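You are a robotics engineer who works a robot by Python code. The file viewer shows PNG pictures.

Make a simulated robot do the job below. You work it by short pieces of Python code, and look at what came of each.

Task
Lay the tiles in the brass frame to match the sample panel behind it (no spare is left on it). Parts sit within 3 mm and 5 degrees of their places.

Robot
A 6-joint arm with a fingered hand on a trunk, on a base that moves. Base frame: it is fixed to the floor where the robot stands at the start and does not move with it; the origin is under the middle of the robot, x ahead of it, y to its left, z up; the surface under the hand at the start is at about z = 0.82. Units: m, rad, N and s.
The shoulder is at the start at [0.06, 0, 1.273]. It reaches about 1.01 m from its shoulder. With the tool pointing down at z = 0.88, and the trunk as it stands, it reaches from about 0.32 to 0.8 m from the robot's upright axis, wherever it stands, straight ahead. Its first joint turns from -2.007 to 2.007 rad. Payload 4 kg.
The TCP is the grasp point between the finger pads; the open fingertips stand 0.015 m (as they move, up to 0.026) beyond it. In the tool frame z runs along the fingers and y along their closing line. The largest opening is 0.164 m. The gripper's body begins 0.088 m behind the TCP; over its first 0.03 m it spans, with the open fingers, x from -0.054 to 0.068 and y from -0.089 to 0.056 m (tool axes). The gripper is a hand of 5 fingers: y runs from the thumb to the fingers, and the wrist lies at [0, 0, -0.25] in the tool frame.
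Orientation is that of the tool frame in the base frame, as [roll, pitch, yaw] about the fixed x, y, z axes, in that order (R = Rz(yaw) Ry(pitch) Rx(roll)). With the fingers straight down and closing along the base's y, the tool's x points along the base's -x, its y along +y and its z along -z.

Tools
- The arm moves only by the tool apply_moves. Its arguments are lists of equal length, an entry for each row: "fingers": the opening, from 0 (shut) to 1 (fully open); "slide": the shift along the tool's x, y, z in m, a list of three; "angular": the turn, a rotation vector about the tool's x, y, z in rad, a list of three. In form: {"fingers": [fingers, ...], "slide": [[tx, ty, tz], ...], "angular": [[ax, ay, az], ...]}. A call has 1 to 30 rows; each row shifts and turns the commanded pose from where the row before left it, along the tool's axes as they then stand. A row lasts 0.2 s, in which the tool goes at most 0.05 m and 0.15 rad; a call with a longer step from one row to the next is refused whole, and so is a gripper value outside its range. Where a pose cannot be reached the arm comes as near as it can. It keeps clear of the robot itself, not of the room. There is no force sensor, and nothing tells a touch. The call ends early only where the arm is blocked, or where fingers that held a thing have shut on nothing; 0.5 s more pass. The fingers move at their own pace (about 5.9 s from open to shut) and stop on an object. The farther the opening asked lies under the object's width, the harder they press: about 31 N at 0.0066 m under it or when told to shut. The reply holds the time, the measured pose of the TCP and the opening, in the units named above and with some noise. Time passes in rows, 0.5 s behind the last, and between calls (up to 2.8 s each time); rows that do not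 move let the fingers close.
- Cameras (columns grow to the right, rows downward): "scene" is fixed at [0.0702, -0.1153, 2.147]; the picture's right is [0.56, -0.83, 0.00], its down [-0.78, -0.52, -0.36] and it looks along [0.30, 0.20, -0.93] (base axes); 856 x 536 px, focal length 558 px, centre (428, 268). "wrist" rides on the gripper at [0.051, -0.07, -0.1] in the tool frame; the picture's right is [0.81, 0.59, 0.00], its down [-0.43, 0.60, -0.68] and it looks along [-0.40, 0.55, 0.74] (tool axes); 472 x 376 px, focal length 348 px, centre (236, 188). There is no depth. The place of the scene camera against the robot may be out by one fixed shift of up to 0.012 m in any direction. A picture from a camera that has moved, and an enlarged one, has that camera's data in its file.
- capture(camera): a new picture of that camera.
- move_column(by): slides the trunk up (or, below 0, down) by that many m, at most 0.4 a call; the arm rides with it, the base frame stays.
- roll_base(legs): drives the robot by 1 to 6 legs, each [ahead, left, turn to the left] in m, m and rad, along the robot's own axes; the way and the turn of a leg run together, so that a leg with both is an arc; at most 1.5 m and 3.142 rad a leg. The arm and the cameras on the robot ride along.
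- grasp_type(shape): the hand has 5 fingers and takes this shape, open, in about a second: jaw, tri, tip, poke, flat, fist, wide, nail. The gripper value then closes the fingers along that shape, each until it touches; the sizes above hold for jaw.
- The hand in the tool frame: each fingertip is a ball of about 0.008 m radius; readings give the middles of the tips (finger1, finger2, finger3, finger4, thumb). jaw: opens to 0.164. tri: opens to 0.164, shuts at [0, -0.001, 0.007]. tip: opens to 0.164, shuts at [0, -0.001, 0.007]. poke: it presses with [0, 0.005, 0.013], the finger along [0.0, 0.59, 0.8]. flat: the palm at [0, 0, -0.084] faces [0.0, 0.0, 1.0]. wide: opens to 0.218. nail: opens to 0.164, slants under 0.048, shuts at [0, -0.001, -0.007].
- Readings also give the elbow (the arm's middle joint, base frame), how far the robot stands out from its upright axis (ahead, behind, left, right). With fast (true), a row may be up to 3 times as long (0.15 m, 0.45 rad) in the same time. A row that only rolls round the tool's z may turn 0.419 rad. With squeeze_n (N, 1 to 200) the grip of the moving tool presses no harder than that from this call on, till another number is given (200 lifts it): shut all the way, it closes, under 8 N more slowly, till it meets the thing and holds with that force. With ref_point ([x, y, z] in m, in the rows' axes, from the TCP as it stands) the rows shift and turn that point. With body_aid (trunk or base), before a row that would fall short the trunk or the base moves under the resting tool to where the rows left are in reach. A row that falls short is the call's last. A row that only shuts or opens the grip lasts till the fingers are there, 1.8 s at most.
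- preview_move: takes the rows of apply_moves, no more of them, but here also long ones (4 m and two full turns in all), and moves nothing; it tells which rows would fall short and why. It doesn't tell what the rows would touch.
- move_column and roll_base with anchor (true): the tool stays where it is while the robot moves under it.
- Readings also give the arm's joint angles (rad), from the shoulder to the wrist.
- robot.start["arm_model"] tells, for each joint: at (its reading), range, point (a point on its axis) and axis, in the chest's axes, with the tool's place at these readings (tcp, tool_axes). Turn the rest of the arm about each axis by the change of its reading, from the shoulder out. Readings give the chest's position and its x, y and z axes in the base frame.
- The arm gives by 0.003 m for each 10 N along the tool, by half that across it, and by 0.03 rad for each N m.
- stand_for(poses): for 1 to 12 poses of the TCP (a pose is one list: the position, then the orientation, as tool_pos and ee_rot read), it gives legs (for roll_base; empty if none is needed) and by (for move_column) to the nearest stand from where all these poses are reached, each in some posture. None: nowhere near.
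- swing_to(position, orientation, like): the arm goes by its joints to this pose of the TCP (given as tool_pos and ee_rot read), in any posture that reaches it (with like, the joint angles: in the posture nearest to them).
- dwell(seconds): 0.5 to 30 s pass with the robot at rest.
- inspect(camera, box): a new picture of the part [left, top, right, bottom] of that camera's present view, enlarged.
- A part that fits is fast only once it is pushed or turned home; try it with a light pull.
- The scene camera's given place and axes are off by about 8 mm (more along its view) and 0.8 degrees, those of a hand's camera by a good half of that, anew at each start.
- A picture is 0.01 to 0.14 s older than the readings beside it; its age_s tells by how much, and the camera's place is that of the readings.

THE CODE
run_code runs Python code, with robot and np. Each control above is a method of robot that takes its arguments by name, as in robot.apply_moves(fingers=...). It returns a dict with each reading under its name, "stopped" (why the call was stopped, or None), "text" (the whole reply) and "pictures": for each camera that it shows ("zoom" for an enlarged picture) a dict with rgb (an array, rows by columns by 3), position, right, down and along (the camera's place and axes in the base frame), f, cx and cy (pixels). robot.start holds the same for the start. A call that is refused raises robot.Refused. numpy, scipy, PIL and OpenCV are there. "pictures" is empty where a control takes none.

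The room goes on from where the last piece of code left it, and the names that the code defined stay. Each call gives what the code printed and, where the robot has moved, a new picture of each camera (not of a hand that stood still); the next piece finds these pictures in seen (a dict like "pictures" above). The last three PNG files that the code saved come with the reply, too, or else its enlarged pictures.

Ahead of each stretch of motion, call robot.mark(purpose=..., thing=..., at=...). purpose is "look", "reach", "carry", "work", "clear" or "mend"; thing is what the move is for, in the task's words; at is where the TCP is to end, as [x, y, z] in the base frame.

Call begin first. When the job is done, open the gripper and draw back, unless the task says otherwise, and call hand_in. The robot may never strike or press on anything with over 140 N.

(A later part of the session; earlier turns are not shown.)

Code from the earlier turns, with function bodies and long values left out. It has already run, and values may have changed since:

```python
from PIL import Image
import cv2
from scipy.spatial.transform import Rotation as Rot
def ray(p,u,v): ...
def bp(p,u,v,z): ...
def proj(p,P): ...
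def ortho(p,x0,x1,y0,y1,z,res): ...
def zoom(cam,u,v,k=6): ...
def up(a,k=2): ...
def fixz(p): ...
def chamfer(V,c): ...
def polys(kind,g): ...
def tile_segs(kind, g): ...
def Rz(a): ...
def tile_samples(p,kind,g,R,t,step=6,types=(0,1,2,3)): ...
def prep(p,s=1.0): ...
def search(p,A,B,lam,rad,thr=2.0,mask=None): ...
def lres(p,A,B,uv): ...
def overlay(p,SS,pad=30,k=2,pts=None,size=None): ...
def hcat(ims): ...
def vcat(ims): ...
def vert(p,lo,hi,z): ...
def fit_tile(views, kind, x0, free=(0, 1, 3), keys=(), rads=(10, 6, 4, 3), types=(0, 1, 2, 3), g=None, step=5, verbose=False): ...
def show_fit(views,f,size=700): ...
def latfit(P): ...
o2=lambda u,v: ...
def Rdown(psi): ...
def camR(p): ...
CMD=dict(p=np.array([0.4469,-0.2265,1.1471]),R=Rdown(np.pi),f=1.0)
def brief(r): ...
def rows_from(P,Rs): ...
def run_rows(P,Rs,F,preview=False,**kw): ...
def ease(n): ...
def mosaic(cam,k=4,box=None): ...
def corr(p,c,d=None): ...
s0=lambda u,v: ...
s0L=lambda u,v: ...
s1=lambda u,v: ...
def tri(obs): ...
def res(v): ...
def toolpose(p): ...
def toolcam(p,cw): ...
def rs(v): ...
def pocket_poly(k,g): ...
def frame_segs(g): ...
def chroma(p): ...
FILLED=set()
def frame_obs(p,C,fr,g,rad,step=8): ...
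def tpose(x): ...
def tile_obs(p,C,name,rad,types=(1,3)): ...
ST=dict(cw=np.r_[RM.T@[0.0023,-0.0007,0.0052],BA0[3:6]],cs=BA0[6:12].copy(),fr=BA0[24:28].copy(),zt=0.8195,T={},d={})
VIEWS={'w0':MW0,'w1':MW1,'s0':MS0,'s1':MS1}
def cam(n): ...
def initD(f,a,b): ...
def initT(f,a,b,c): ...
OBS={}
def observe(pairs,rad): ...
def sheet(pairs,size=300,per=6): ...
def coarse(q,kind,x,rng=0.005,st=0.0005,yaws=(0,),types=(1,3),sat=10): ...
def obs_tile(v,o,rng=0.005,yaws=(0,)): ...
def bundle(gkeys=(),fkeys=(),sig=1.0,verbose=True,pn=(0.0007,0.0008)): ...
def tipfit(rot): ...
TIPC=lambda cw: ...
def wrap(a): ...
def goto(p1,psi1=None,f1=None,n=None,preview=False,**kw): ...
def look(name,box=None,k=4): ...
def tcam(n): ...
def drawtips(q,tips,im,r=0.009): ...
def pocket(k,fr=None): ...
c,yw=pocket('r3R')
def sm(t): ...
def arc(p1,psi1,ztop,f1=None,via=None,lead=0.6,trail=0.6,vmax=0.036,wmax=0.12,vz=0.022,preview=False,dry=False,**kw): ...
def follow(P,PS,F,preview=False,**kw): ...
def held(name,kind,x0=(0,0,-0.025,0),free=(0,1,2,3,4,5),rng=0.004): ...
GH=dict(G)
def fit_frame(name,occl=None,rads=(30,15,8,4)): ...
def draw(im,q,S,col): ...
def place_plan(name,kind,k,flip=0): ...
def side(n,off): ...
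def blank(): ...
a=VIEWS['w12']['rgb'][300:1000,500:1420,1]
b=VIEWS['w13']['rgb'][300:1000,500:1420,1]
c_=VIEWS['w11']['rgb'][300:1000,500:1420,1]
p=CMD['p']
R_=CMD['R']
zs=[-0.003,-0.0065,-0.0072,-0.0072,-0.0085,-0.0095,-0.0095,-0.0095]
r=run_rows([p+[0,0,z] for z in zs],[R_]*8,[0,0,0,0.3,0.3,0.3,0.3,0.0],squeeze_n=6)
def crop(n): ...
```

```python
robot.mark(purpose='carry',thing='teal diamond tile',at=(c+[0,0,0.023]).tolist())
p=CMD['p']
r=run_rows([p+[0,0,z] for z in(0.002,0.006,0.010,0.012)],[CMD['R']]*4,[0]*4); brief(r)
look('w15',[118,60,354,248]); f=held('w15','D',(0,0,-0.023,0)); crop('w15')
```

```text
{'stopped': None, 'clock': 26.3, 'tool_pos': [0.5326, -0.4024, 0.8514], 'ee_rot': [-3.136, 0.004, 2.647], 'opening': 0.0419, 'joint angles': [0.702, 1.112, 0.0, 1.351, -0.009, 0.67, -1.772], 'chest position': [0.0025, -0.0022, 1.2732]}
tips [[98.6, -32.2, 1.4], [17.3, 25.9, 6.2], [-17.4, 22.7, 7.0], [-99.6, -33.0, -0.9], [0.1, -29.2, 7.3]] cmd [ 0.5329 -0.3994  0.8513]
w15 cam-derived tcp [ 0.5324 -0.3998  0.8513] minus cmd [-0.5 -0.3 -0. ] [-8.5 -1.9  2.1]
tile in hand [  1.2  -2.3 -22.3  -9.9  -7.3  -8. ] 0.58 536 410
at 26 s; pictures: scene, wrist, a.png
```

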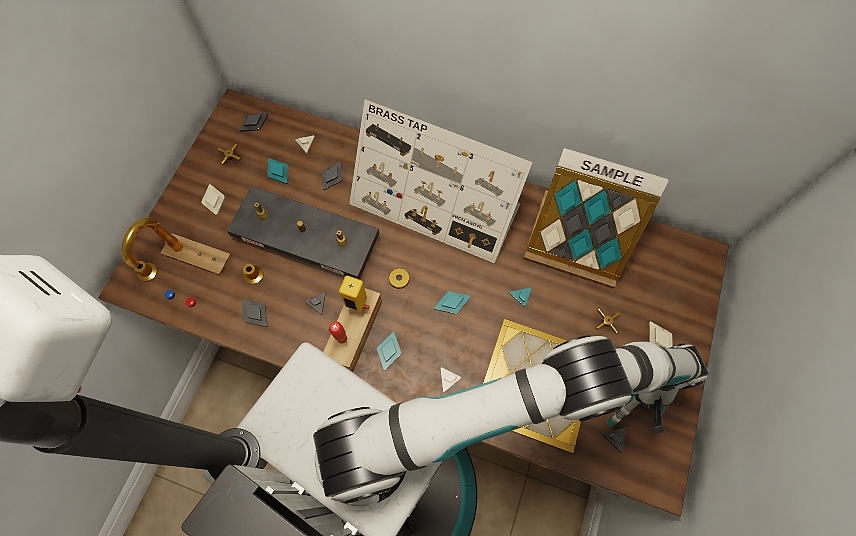

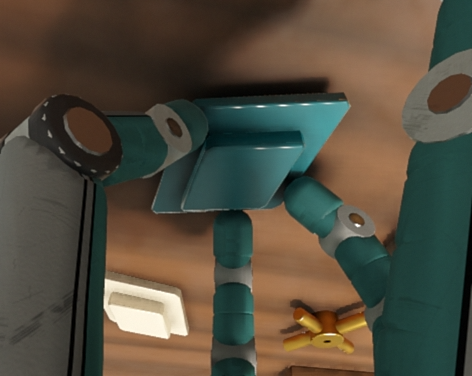

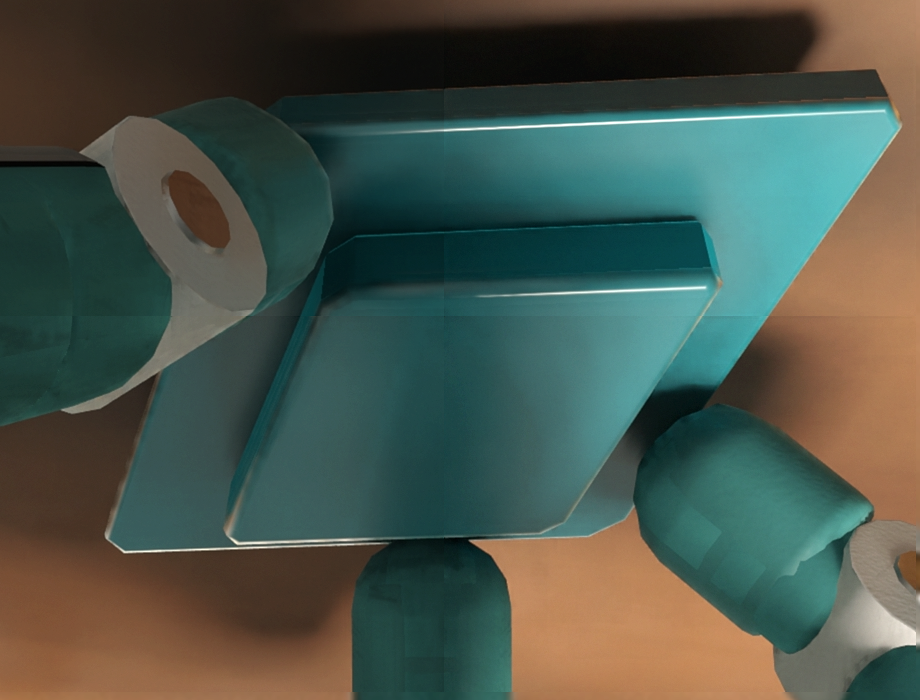

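```python
c,yw=pocket('r3R'); psi=np.pi+yw-f['x'][3]
tgt=c-Rz(psi)@f['x'][:3]+[0,0,0.0044+0.006]
r=arc(tgt,psi,0.877,vmax=0.028,wmax=0.1,vz=0.012)
look('w16'); d,dpsi,f=place_plan('w16','D','r3R')
```

```text
{'stopped': None, 'clock': 29.9, 'tool_pos': [0.3876, -0.2809, 0.8662], 'ee_rot': [-3.137, -0.005, -2.89], 'opening': 0.0419, 'joint angles': [0.709, 0.794, 0.0, 2.061, -0.023, 0.284, -2.51], 'chest position': [0.002, -0.0018, 1.2732]}
tips [[98.6, -32.2, 1.4], [17.3, 25.9, 6.2], [-17.4, 22.7, 7.0], [-99.6, -33.0, -0.9], [0.1, -29.2, 7.3]] cmd [ 0.3852 -0.2812  0.8641]
w16 cam-derived tcp [ 0.3867 -0.28    0.8658] minus cmd [1.5 1.2 1.7] [-4.1  3.1 -1.6]
tile in hand [  1.3  -2.4 -22.4  -4.1  -5.9 -14. ] 0.59 493 366
frame minus map [-0.4  1.6  0.  -0.9] n 977 1000 med 0.61
to seat: d mm [ -1.8   0.5 -11.9] dpsi -0.0051
at 30 s; pictures: scene, wrist, a.png
```

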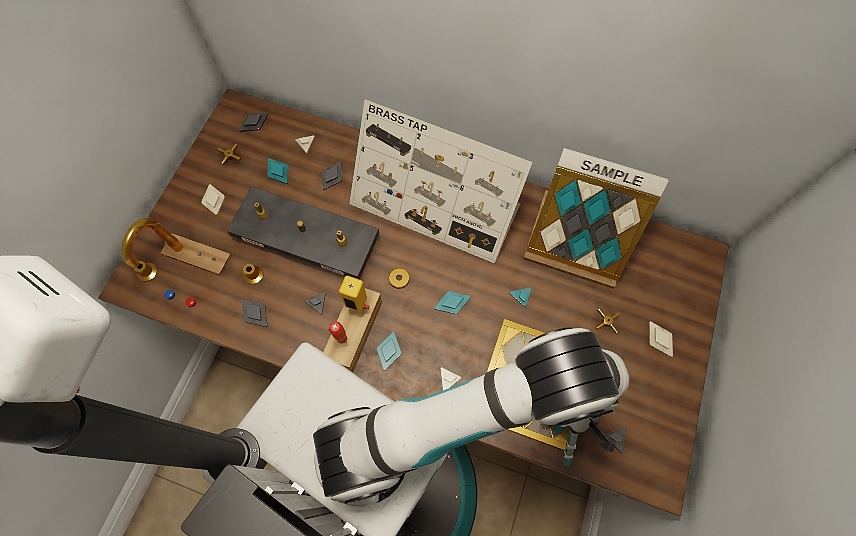

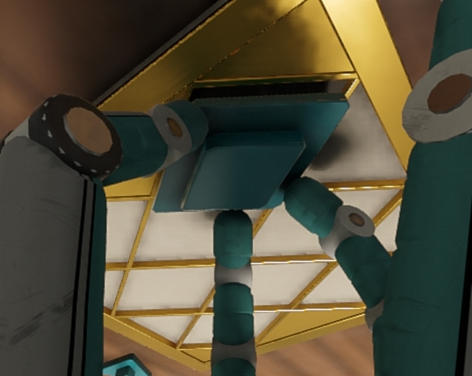

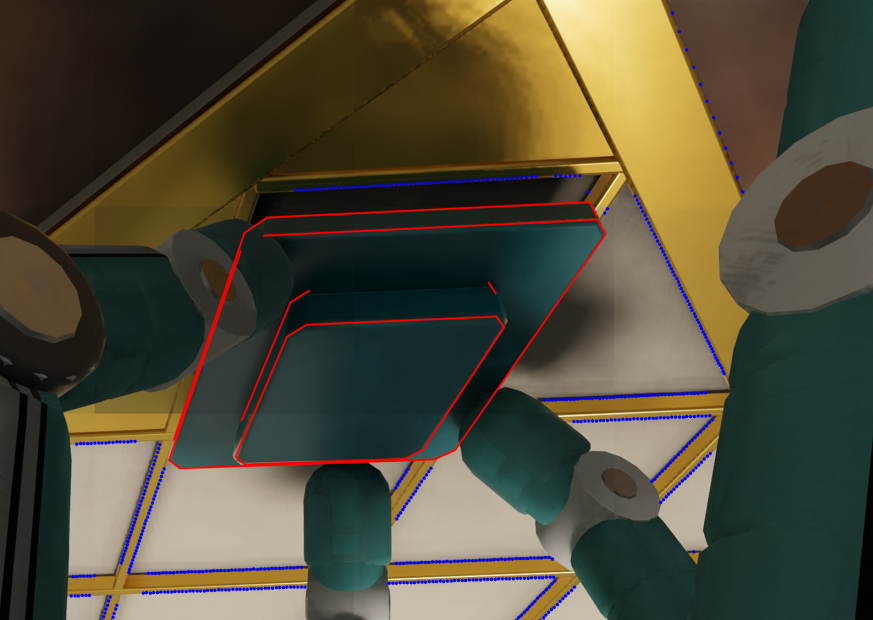

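```python
def lower(d,dpsi,extra=0.0,n=6):
    p=CMD['p']; t=np.arange(1,n+1)/n; s=sm(t/0.45)
    P=np.stack([p[0]+d[0]*s,p[1]+d[1]*s,p[2]+(d[2]-extra)*sm((t-0.05)/0.95)],1)
    return follow(P,CMD['psi']+dpsi*s,[CMD['f']]*n)
r=lower(d,dpsi)
look('w17',[0,0,472,282]); d,dpsi,f=place_plan('w17','D','r3R')
```

```text
{'stopped': None, 'clock': 31.3, 'tool_pos': [0.3839, -0.2816, 0.8527], 'ee_rot': [-3.136, -0.003, -2.888], 'opening': 0.0422, 'joint angles': [0.71, 0.822, 0.0, 2.059, -0.021, 0.257, -2.515], 'chest position': [0.002, -0.0018, 1.2733]}
tips [[98.6, -32.2, 1.4], [17.0, 25.5, 5.3], [-17.5, 21.7, 6.9], [-99.6, -33.0, -0.9], [0.1, -29.2, 7.3]] cmd [ 0.3834 -0.2807  0.8522]
w17 cam-derived tcp [ 0.3832 -0.2788  0.8538] minus cmd [-0.2  1.9  1.7] [-5.   2.6  2.8]
tile in hand [  0.3  -2.7 -23.1 -13.    9.3  -6.8] 0.9 466 341
frame minus map [-0.6 -1.8  1.1  6.6] n 292 362 med 1.26
to seat: d mm [ 1.1 -4.9  1.8] dpsi 0.0119
at 31 s; pictures: scene, wrist, a.png
```

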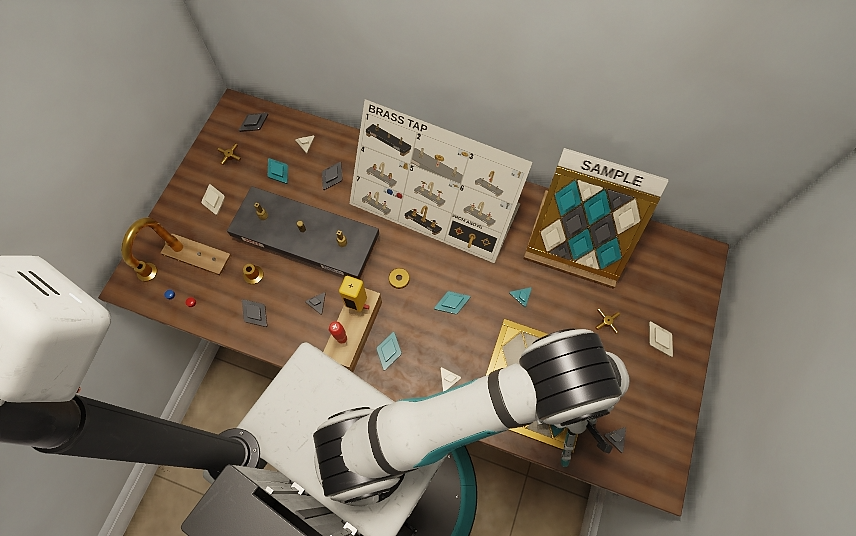

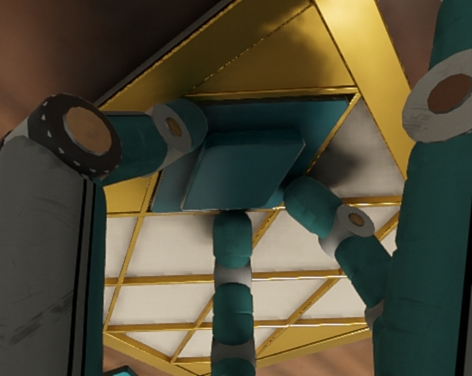

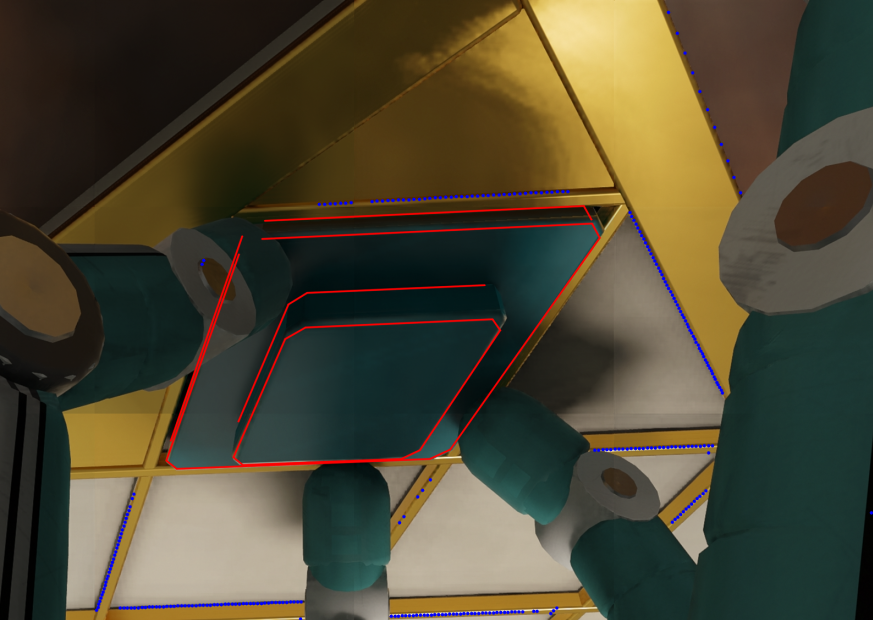

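```python
def frame_obs(p,C,fr,g,rad,step=8):
    S,N,T,K=frame_segs(g); R=Rz(fr[3]); cm=R.T@(C['position']-fr[:3]); SW=S@R.T+fr[:3]
    idx=[];lam=[]
    for i in range(len(S)):
        facing=(cm-S[i,0])@N[i]>0
        if (T[i]==0)!=facing or K[i] in p.get('filled',()): continue
        l=np.linspace(0.1,0.9,40) if T[i]<2 else np.linspace(0.02,0.98,150)
        l=l[(SW[i,0]+(SW[i,1]-SW[i,0])*l[:,None]-C['position'])@C['along']>0.03]; idx+=[i]*len(l); lam+=list(l)
    idx=np.array(idx);lam=np.array(lam); A,B=SW[idx,0],SW[idx,1]; X=A+(B-A)*lam[:,None]
    q=proj(C,X); d=proj(C,X+(B-A)*0.01)-q; d/=np.linalg.norm(d,axis=1)[:,None]; n=np.stack([d[:,1],-d[:,0]],1)
    n*=np.sign(((proj(C,X+0.01*N[idx]@R.T)-q)*n).sum(1))[:,None]
    s=np.arange(-rad-1,rad+1.01,0.5); pts=(q[:,None]+s[None,:,None]*n[:,None]).astype(np.float32); F=chroma(p)[...,0].copy()
    V=cv2.remap(F,pts[...,0],pts[...,1],1,borderMode=cv2.BORDER_REPLICATE); gg=V[:,:-2]-V[:,2:]; ss=s[1:-1]
    pk=np.zeros_like(gg,bool); pk[:,1:-1]=(gg[:,1:-1]>=gg[:,:-2])&(gg[:,1:-1]>=gg[:,2:])
    j=np.clip(np.argmax(gg*pk*np.exp(-0.5*(ss/(rad*0.8))**2),1),1,len(ss)-2); r=np.arange(len(j)); g0,g1,g2=gg[r,j-1],gg[r,j],gg[r,j+1]
    uv=q+(ss[j]+0.5*np.clip(0.5*(g0-g2)/np.minimum(g0-2*g1+g2,-1e-6),-1,1))[:,None]*n; H,W=F.shape
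    ok=(g1>6)&pk[r,j]&(uv[:,0]>3)&(uv[:,0]<W-4)&(uv[:,1]>3)&(uv[:,1]<H-4)
    if C.get('mask') is not None: ok&=~C['mask'][np.clip(uv[:,1].astype(int),0,H-1),np.clip(uv[:,0].astype(int),0,W-1)]
    return idx[ok],uv[ok]
VIEWS['w17']['filled']={'r3R'}
fit_frame('w16',held('w16','D'))
d,dpsi,f=place_plan('w17','D','r3R')
Image.fromarray((255*(VIEWS['w17']['rgb'][280:1000,480:1520]/255)**0.55).astype(np.uint8)).save('a.png')
bundle((),('A','B','w','d','e','ox','oy'))
```

```text
tile in hand [  1.3  -2.4 -22.4  -4.1  -5.9 -14. ] 0.59 493 366
frame minus map [-0.3  1.6  0.  -1.1] n 1032 1089 med 0.61
tile in hand [  0.3  -2.7 -23.1 -13.    9.3  -6.8] 0.9 466 341
frame minus map [-1.1  1.8 -0.6 -2.2] n 384 386 med 0.74
to seat: d mm [-0.1 -1.   0.1] dpsi 0.0031
cw [ 0.69 -4.92  0.5   1.11  5.47  7.13] [0.75 0.86 0.87 0.59 2.41 2.5 ] tool [ 2.48 -2.25  3.7 ]
cs [ -3.61 -13.11  -8.5   15.52   5.78  -1.85]
fr,zt [ 419.27 -197.8   835.76  240.57  819.2 ] [1.05 0.83 1.04 3.39 1.04]
{} {'A': 55.07, 'B': 35.06, 'w': 2.54, 'd': 4.7, 'e': 1.12, 'ox': 124.74, 'oy': 119.94}
{'w0/F': (640, 0.37), 'w1/F': (390, 0.21), 's0/F': (620, 0.4), 's1/F': (191, 0.31), 'w0/tD2': (95, 0.44), 'w0/tT': (68, 0.21), 'w0/wT2': (53, 0.36), 'w1/tD3': (166, 0.58), 'w1/wD2': (133, 0.82), 's0/dD1': (165, 0.27), 's0/dD2': (176, 0.29), 's0/dD3': (199, 0.75), 's0/tD1': (157, 0.23), 's0/wD1': (158, 0.28), 's0/tD2': (205, 0.45), 's0/tD3': (184, 0.61), 's0/wD2': (203, 0.49), 's0/wT1': (99, 0.18), 's0/dT1': (132, 0.34), 's0/dT2': (152, 0.4), 's1/tD4': (215, 0.46), 's1/tT': (128, 0.35), 's1/wT2': (142, 0.18), 'w2/tD3': (270, 0.34), 'w2/wD2': (127, 0.59), 'w16/F': (1032, 0.37), 'w17/F': (384, 0.26)}
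w0 [ 0.31 -0.05  0.79  0.1   0.01 -1.35]
w1 [-0.76  0.8  -0.41  0.85  0.09 -0.37]
w16 [ 0.07 -0.44 -0.08 -0.47  0.64  0.14]
w17 [ 0.69 -0.68  0.29 -0.09 -1.35  0.51]
w2 [-0.33  0.34 -0.62  0.03  0.29  1.08]
at 31 s; pictures: a.png
```

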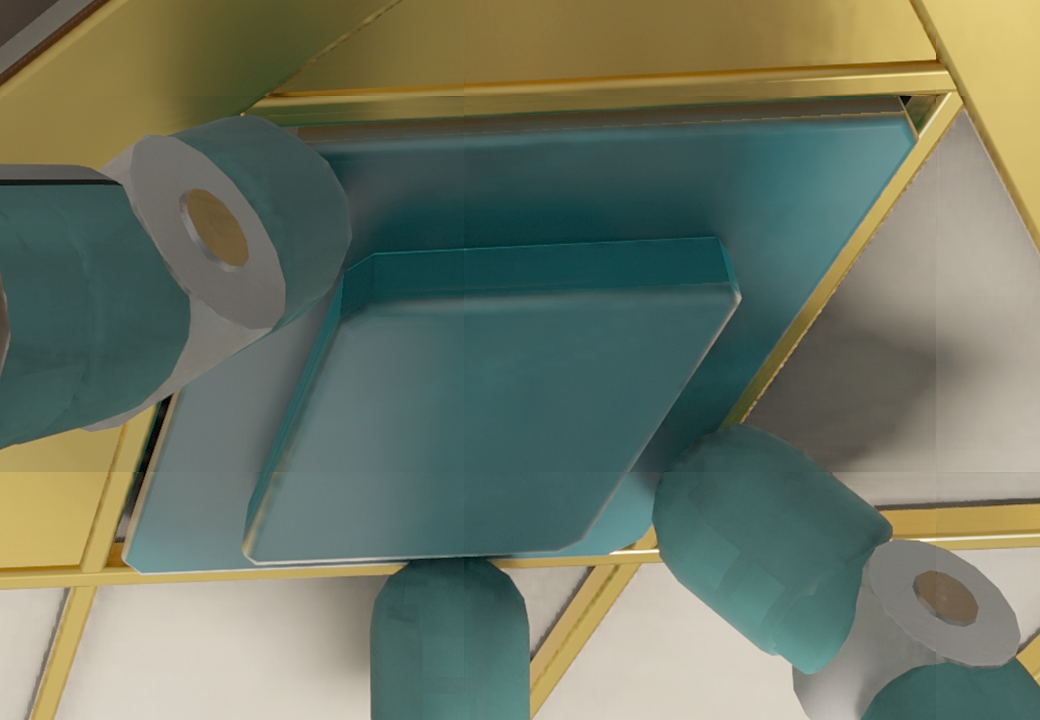

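```python
OFF=np.array([0.0005,0.0005,0.0007])
def near(psi,ref,per=2*np.pi): return psi+per*np.round((ref-psi)/per)
NOM={'D':np.array([0.0,-0.0023,-0.0222,0.0]),'T':np.array([0.0,-0.0026,-0.0222,-np.pi/2])}
FOPEN={'D':0.315,'T':0.215}
def pick_pose(o,psi,h=0.030):
    x=ST['T'][o]; return np.r_[x[:2],ST['zt']+h]-Rz(psi)@np.r_[NOM[o[1]][:2],0]-OFF
def release(k,kind,thing):
    robot.mark(purpose='clear',thing=thing,at=(CMD['p']+[0,0,0.03]).tolist())
    r=run_rows([CMD['p']],[CMD['R']],[FOPEN[kind]]); brief(r); FILLED.add(k)
def inhand(name,kind,z=-0.0222,free=(0,1,2,3,4,5),rng=0.004):
    x0=NOM[kind].copy(); x0[2]=z; f=held(name,kind,x0,free=free,rng=rng)
    im=(255*(VIEWS[name]['rgb']/255)**0.6).astype(np.uint8)
    for s in proj(f['q'],f['S'][np.unique(f['obs'][0][0])]): cv2.line(im,tuple(np.round(s[0]).astype(int)),tuple(np.round(s[1]).astype(int)),(255,0,0),1,cv2.LINE_AA)
    Image.fromarray(cv2.resize(im[250:990,480:1420],None,fx=0.75,fy=0.75,interpolation=cv2.INTER_AREA)).save('a.png'); return f
BOX=[118,60,354,248]
print(held('w15','D')['x']); 
release('r3R','D','teal diamond tile')
psi=near(ST['T']['dT2'][2]+np.pi/2,CMD['psi']); tgt=pick_pose('dT2',psi,0.032); print(tgt,psi)
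robot.mark(purpose='reach',thing='dark triangle tile',at=(tgt-[0,0,0.01]).tolist())
P,PS=arc(tgt,psi,0.885,dry=True,lead=0.7,trail=0.7)
E=Rot.from_rotvec([-0.0042,0.0036,0]); CMD['R']=E.as_matrix()@CMD['R']
Rs=[(E.as_matrix() if i<2 else np.eye(3))@Rdown(a) for i,a in enumerate(PS)]
r=run_rows(P,Rs,[FOPEN['D']]*3+[FOPEN['T']]*(len(P)-3)); CMD['psi']=psi; brief(r)
look('w18',BOX); f=inhand('w18','T',-0.032,(0,1,2,3))
```

```text
tile in hand [  2.1  -1.6 -22.5  -8.   -5.7 -18.3] 0.62 538 409
[ 0.0021067  -0.0016282  -0.022498   -0.00795463 -0.00567567 -0.01831658]
{'stopped': None, 'clock': 32.4, 'tool_pos': [0.3831, -0.2798, 0.852], 'ee_rot': [-3.137, -0.005, -2.89], 'opening': 0.0538, 'joint angles': [0.709, 0.826, 0.0, 2.058, -0.026, 0.258, -2.506], 'chest position': [0.0018, -0.0016, 1.2732]}
tips [[108.5, -35.3, -7.3], [19.8, 27.1, 5.5], [-19.8, 26.7, 6.1], [-110.7, -36.5, -8.8], [-0.3, -34.2, 5.6]] cmd [ 0.3834 -0.2807  0.8522]
[ 0.41348387 -0.41429984  0.85050467] 3.48107933427045
{'stopped': None, 'clock': 35.3, 'tool_pos': [0.4133, -0.4169, 0.8493], 'ee_rot': [-3.137, 0.007, -2.806], 'opening': 0.0353, 'joint angles': [0.869, 0.981, 0.0, 1.662, 0.009, 0.49, -2.784], 'chest position': [0.0019, -0.0023, 1.2732]}
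tips [[110.1, -36.8, -8.5], [14.4, 21.6, 7.0], [-15.1, 20.9, 5.9], [-113.0, -37.1, -10.7], [0.2, -25.9, 6.3]] cmd [ 0.4135 -0.4143  0.8505]
w18 cam-derived tcp [ 0.4126 -0.4145  0.8501] minus cmd [-0.9 -0.2 -0.4] [-3.1 -7.2 -4.3]
tile in hand [   -0.6    -2.9   -28.9 -1572.      0.      0. ] 0.85 195 146
at 35 s; pictures: scene, wrist, a.png
```

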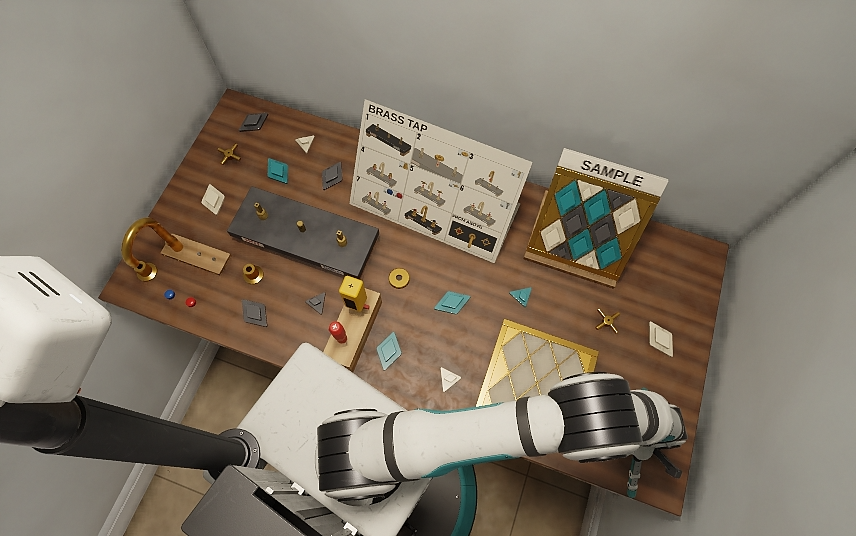

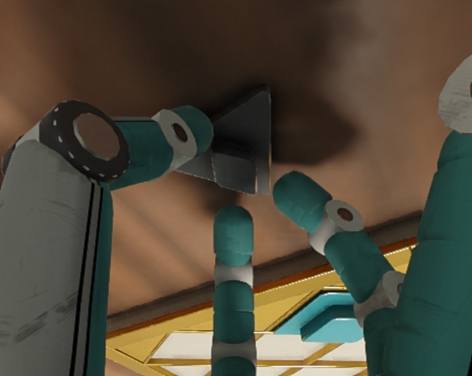

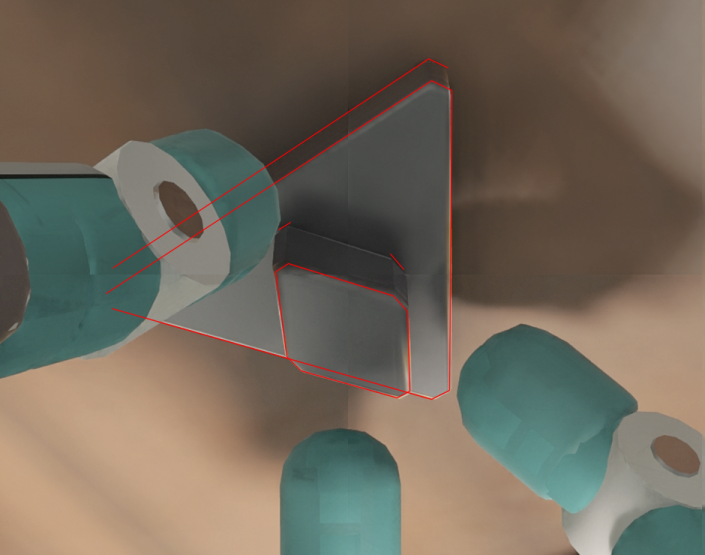

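```python
GH.update(ta=0.0283,tb=0.0203,tw=0.0310)
f=held('w18','T',(0,-0.0026,-0.03,-np.pi/2),free=(0,1,2,3))
NOM['D'][:2]=[0.0008,-0.0018]; NOM['T'][:2]=[0.0005,-0.0024]
def grip(f,kind,h=0.0216,squeeze=6):
    x=f['x']; dpsi=wrap(x[3]-NOM[kind][3]); dpsi=dpsi if abs(dpsi)>0.008 else 0
    d=Rz(CMD['psi'])@(x[:3]-np.r_[NOM[kind][:2],-h]); p=CMD['p']; n=4; t=np.arange(1,n+1)/n; s=sm(t/0.6)
    P=np.stack([p[0]+d[0]*s,p[1]+d[1]*s,p[2]+d[2]*sm(t)],1); PS=CMD['psi']+dpsi*s
    return follow(np.vstack([P,P[-1:]]),np.r_[PS,PS[-1]],[CMD['f']]*n+[0],squeeze_n=squeeze)
r=grip(f,'T')
look('w19',BOX); f=inhand('w19','T')
```

```text
tile in hand [   -0.9    -3.5   -29.6 -1566.3     0.      0. ] 0.62 201 152
{'stopped': None, 'clock': 37.5, 'tool_pos': [0.4154, -0.4135, 0.8429], 'ee_rot': [-3.138, 0.007, -2.806], 'opening': 0.0222, 'joint angles': [0.864, 0.997, 0.0, 1.653, 0.01, 0.485, -2.779], 'chest position': [0.0018, -0.0022, 1.2732]}
tips [[101.8, -32.9, -2.3], [11.0, 14.0, 6.6], [-11.1, 15.6, 5.6], [-106.7, -34.2, -4.6], [-0.4, -17.5, 6.3]] cmd [ 0.4144 -0.4128  0.8425]
w19 cam-derived tcp [ 0.4153 -0.4122  0.8431] minus cmd [0.9 0.6 0.6] [-0.9 -6.6 -5. ]
tile in hand [   -0.7    -4.    -22.  -1671.5    35.3   -22.9] 0.3 169 136
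at 37 s; pictures: scene, wrist, a.png
```

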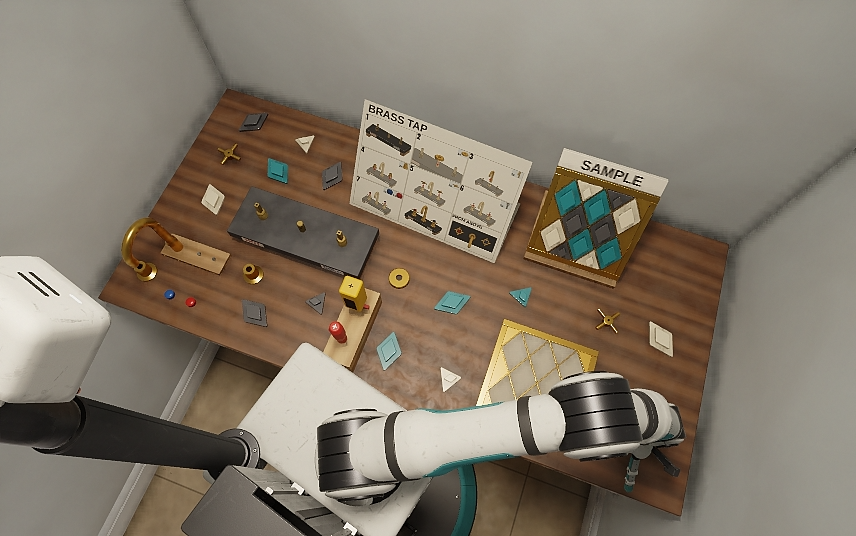

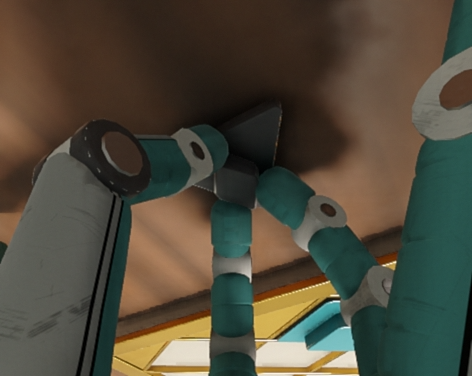

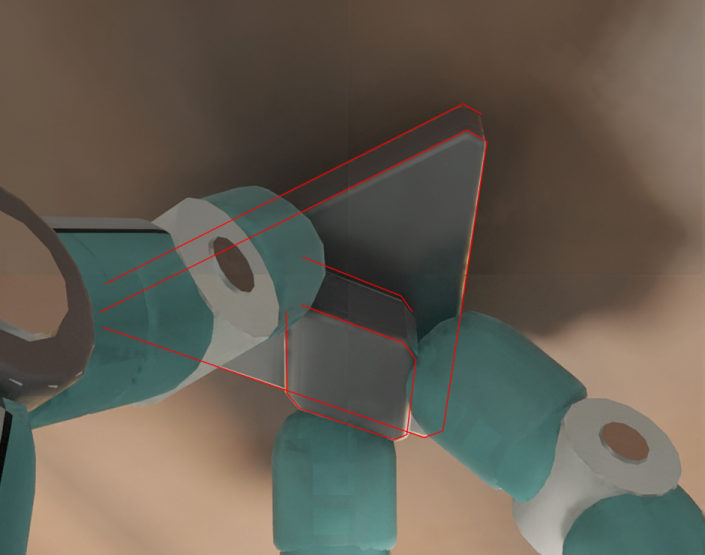

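```python
c,yw=pocket('bL')
robot.mark(purpose='carry',thing='dark triangle tile',at=(c+[0,0,0.023]).tolist())
p=CMD['p']
r=run_rows([p+[0,0,z] for z in(0.002,0.005,0.008,0.010)],[CMD['R']]*4,[0]*4); brief(r)
def inhand(name,kind,z=-0.0222,free=(0,1,2,3,4,5),rng=0.004,x0=None):
    if x0 is None: x0=NOM[kind].copy(); x0[2]=z
    f=held(name,kind,x0[:4],free=free,rng=rng)
    im=(255*(VIEWS[name]['rgb']/255)**0.6).astype(np.uint8)
    for s in proj(f['q'],f['S'][np.unique(f['obs'][0][0])]): cv2.line(im,tuple(np.round(s[0]).astype(int)),tuple(np.round(s[1]).astype(int)),(255,0,0),1,cv2.LINE_AA)
    Image.fromarray(cv2.resize(im[250:990,480:1420],None,fx=0.75,fy=0.75,interpolation=cv2.INTER_AREA)).save('a.png'); return f
look('w20',BOX); f=inhand('w20','T',x0=f['x'])
def diff(n1,n2):
    a=VIEWS[n1]['rgb'][350:950,600:1350,1]; b=VIEWS[n2]['rgb'][350:950,600:1350,1]
    Image.fromarray((255*(np.dstack([a,b,b])/255)**0.5).astype(np.uint8)).save('b.png')
diff('w19','w20')
```

```text
{'stopped': None, 'clock': 38.8, 'tool_pos': [0.4155, -0.4139, 0.8529], 'ee_rot': [-3.137, 0.007, -2.806], 'opening': 0.0215, 'joint angles': [0.864, 0.972, 0.0, 1.667, 0.009, 0.492, -2.777], 'chest position': [0.0019, -0.0023, 1.2732]}
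tips [[98.0, -31.8, 1.0], [11.4, 14.6, 7.1], [-11.1, 15.6, 5.6], [-97.1, -30.9, 1.6], [-0.4, -17.5, 6.3]] cmd [ 0.4144 -0.4128  0.8525]
w20 cam-derived tcp [ 0.4146 -0.4127  0.8533] minus cmd [0.2 0.1 0.8] [-2.2 -7.  -3.3]
tile in hand [   -1.5    -3.7   -22.3 -1664.9    61.3    17.5] 0.57 168 123
at 39 s; pictures: scene, wrist, a.png, b.png
```

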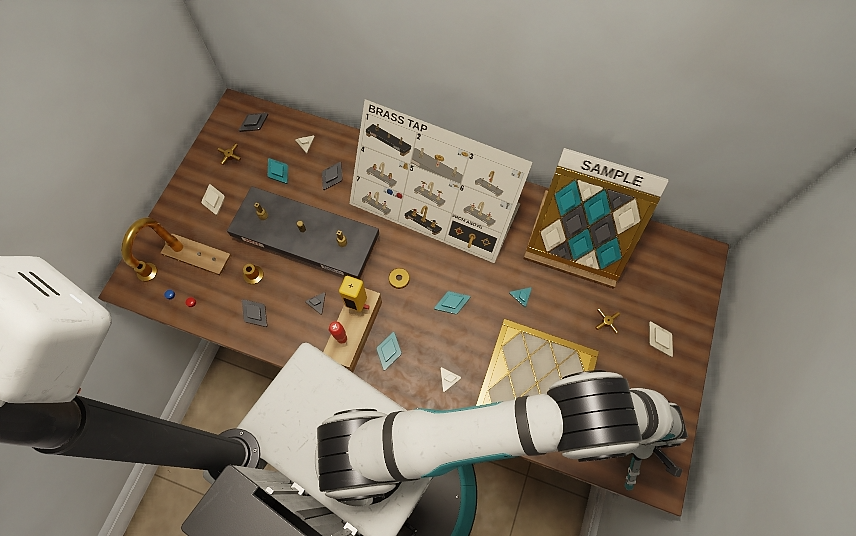

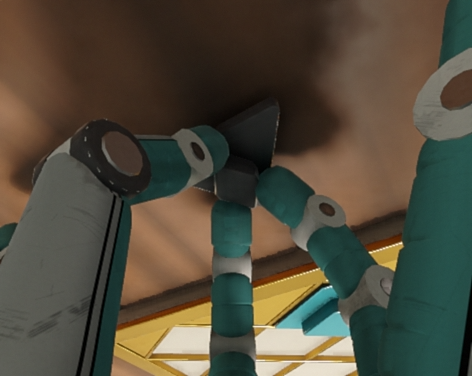

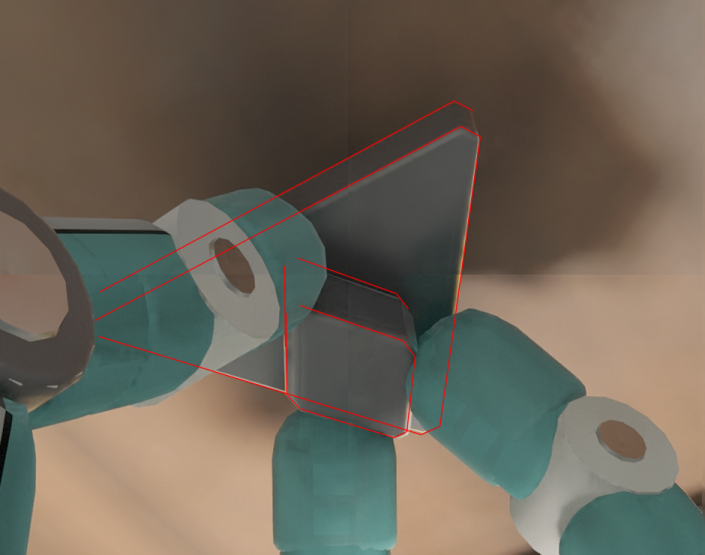

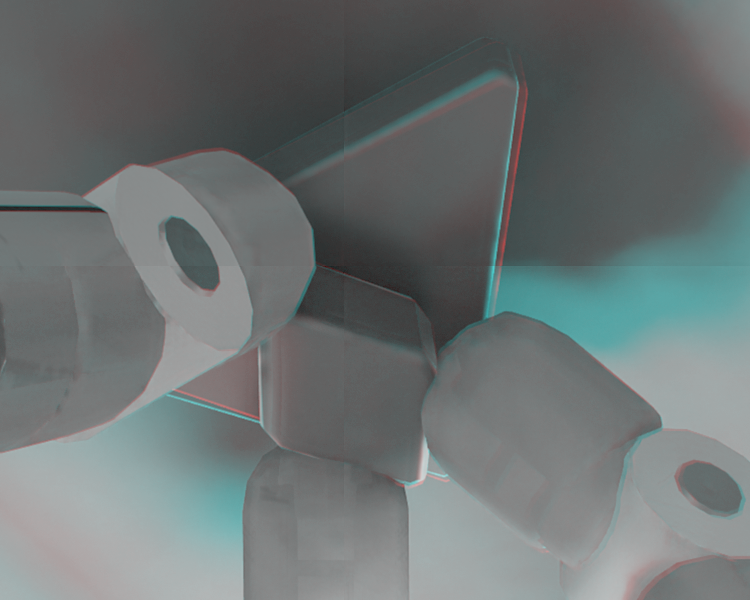

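```python
r=robot.dwell(seconds=1.5); brief(r)
look('w21',BOX); f=inhand('w21','T',x0=f['x']); diff('w20','w21'); blank()
```

```text
{'stopped': None, 'clock': 40.3, 'tool_pos': [0.4153, -0.4138, 0.8529], 'ee_rot': [-3.137, 0.007, -2.806], 'opening': 0.0214, 'joint angles': [0.864, 0.972, 0.0, 1.669, 0.009, 0.492, -2.779], 'chest position': [0.0019, -0.0023, 1.2732]}
tips [[94.5, -31.3, 3.7], [11.4, 14.6, 7.1], [-11.8, 15.2, 7.3], [-95.3, -30.8, 2.8], [-0.4, -17.5, 6.3]] cmd [ 0.4144 -0.4128  0.8525]
w21 cam-derived tcp [ 0.4144 -0.4126  0.8533] minus cmd [-0.   0.2  0.8] [-2.  -7.1 -3.3]
tile in hand [   -1.7    -3.5   -22.7 -1680.2    66.7    12.5] 0.77 167 126
at 40 s; pictures: scene, wrist, b.png, a.png
```

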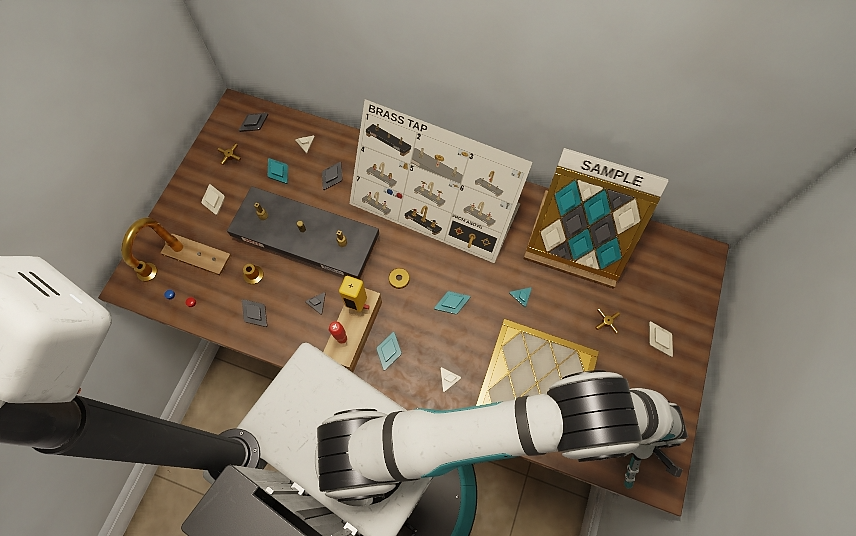

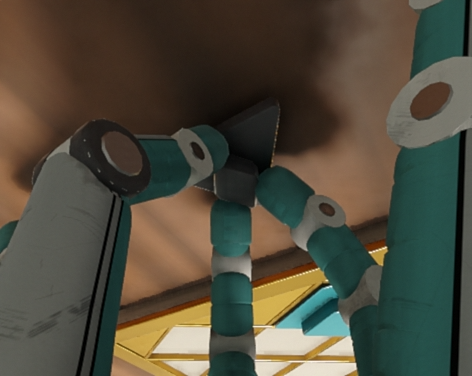

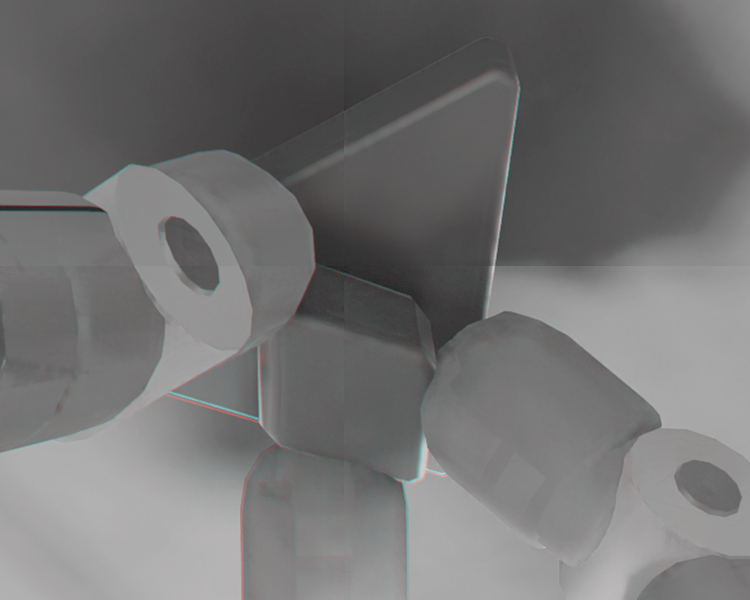

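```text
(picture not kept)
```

```python
def hover_pose(k,f,ref,kind,h=0.0115):
    c,yw=pocket(k); psi=near(yw-f['x'][3],ref,np.pi if kind=='D' else 2*np.pi)
    return c-Rz(psi)@f['x'][:3]+[0,0,h]-OFF,psi
def place_plan(name,kind,k,x0):
    f=held(name,kind,x0[:4]); fr,C=fit_frame(name,f)
    R,t=toolpose(VIEWS[name]); c,yw=pocket(k,fr); psi=np.arctan2(R[1,0],R[0,0]); RH=R@np.diag([1.,-1,-1])
    dpsi=wrap(yw-psi-f['x'][3])
    if kind=='D': dpsi=wrap(2*dpsi)/2
    d=c-(t+Rz(dpsi)@RH@f['x'][:3])
    print('to seat: d mm',(d*1e3).round(1),'dpsi',round(dpsi,4))
    im=(255*(VIEWS[name]['rgb']/255)**0.65).astype(np.uint8)
    for uv in f['obs'][0][1]: cv2.circle(im,tuple(np.round(uv).astype(int)),2,(255,0,0),-1)
    for uv in OBS[name,'F'][1]: cv2.circle(im,tuple(np.round(uv).astype(int)),3,(0,0,255),-1)
    Image.fromarray(cv2.resize(im[100:1228,350:1750],None,fx=0.6,fy=0.6,interpolation=cv2.INTER_AREA)).save('a.png')
    return d,dpsi,f
tgt,psi=hover_pose('bL',f,1.8,'T'); print(tgt,psi)
r=arc(tgt,psi,0.887,vmax=0.03,wmax=0.14,vz=0.014)
look('w22'); d,dpsi,f=place_plan('w22','T','bL',f['x'])
```

```text
[ 0.32135596 -0.18477846  0.86451276] 1.920756086382987
{'stopped': None, 'clock': 45.7, 'tool_pos': [0.3208, -0.1868, 0.8642], 'ee_rot': [3.14, 0.005, 1.925], 'opening': 0.021, 'joint angles': [0.618, 0.707, 0.0, 2.384, -0.04, 0.044, -0.93], 'chest position': [0.0019, 0.0001, 1.2712]}
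tips [[94.5, -31.3, 3.7], [11.4, 14.6, 7.1], [-11.9, 15.7, 5.6], [-95.3, -30.8, 2.8], [-0.4, -17.5, 6.3]] cmd [ 0.3214 -0.1848  0.8645]
w22 cam-derived tcp [ 0.3203 -0.1842  0.8636] minus cmd [-1.   0.5 -0.9] [-6.3 -4.1  3.9]
tile in hand [   -1.5    -4.1   -23.  -1643.5    45.4    16.1] 0.6 154 116
frame minus map [ 0.3 -1.2 -0.6  1.7] n 761 792 med 0.92
to seat: d mm [  1.3  -1.5 -10.1] dpsi -0.0388
at 46 s; pictures: scene, wrist, a.png
```

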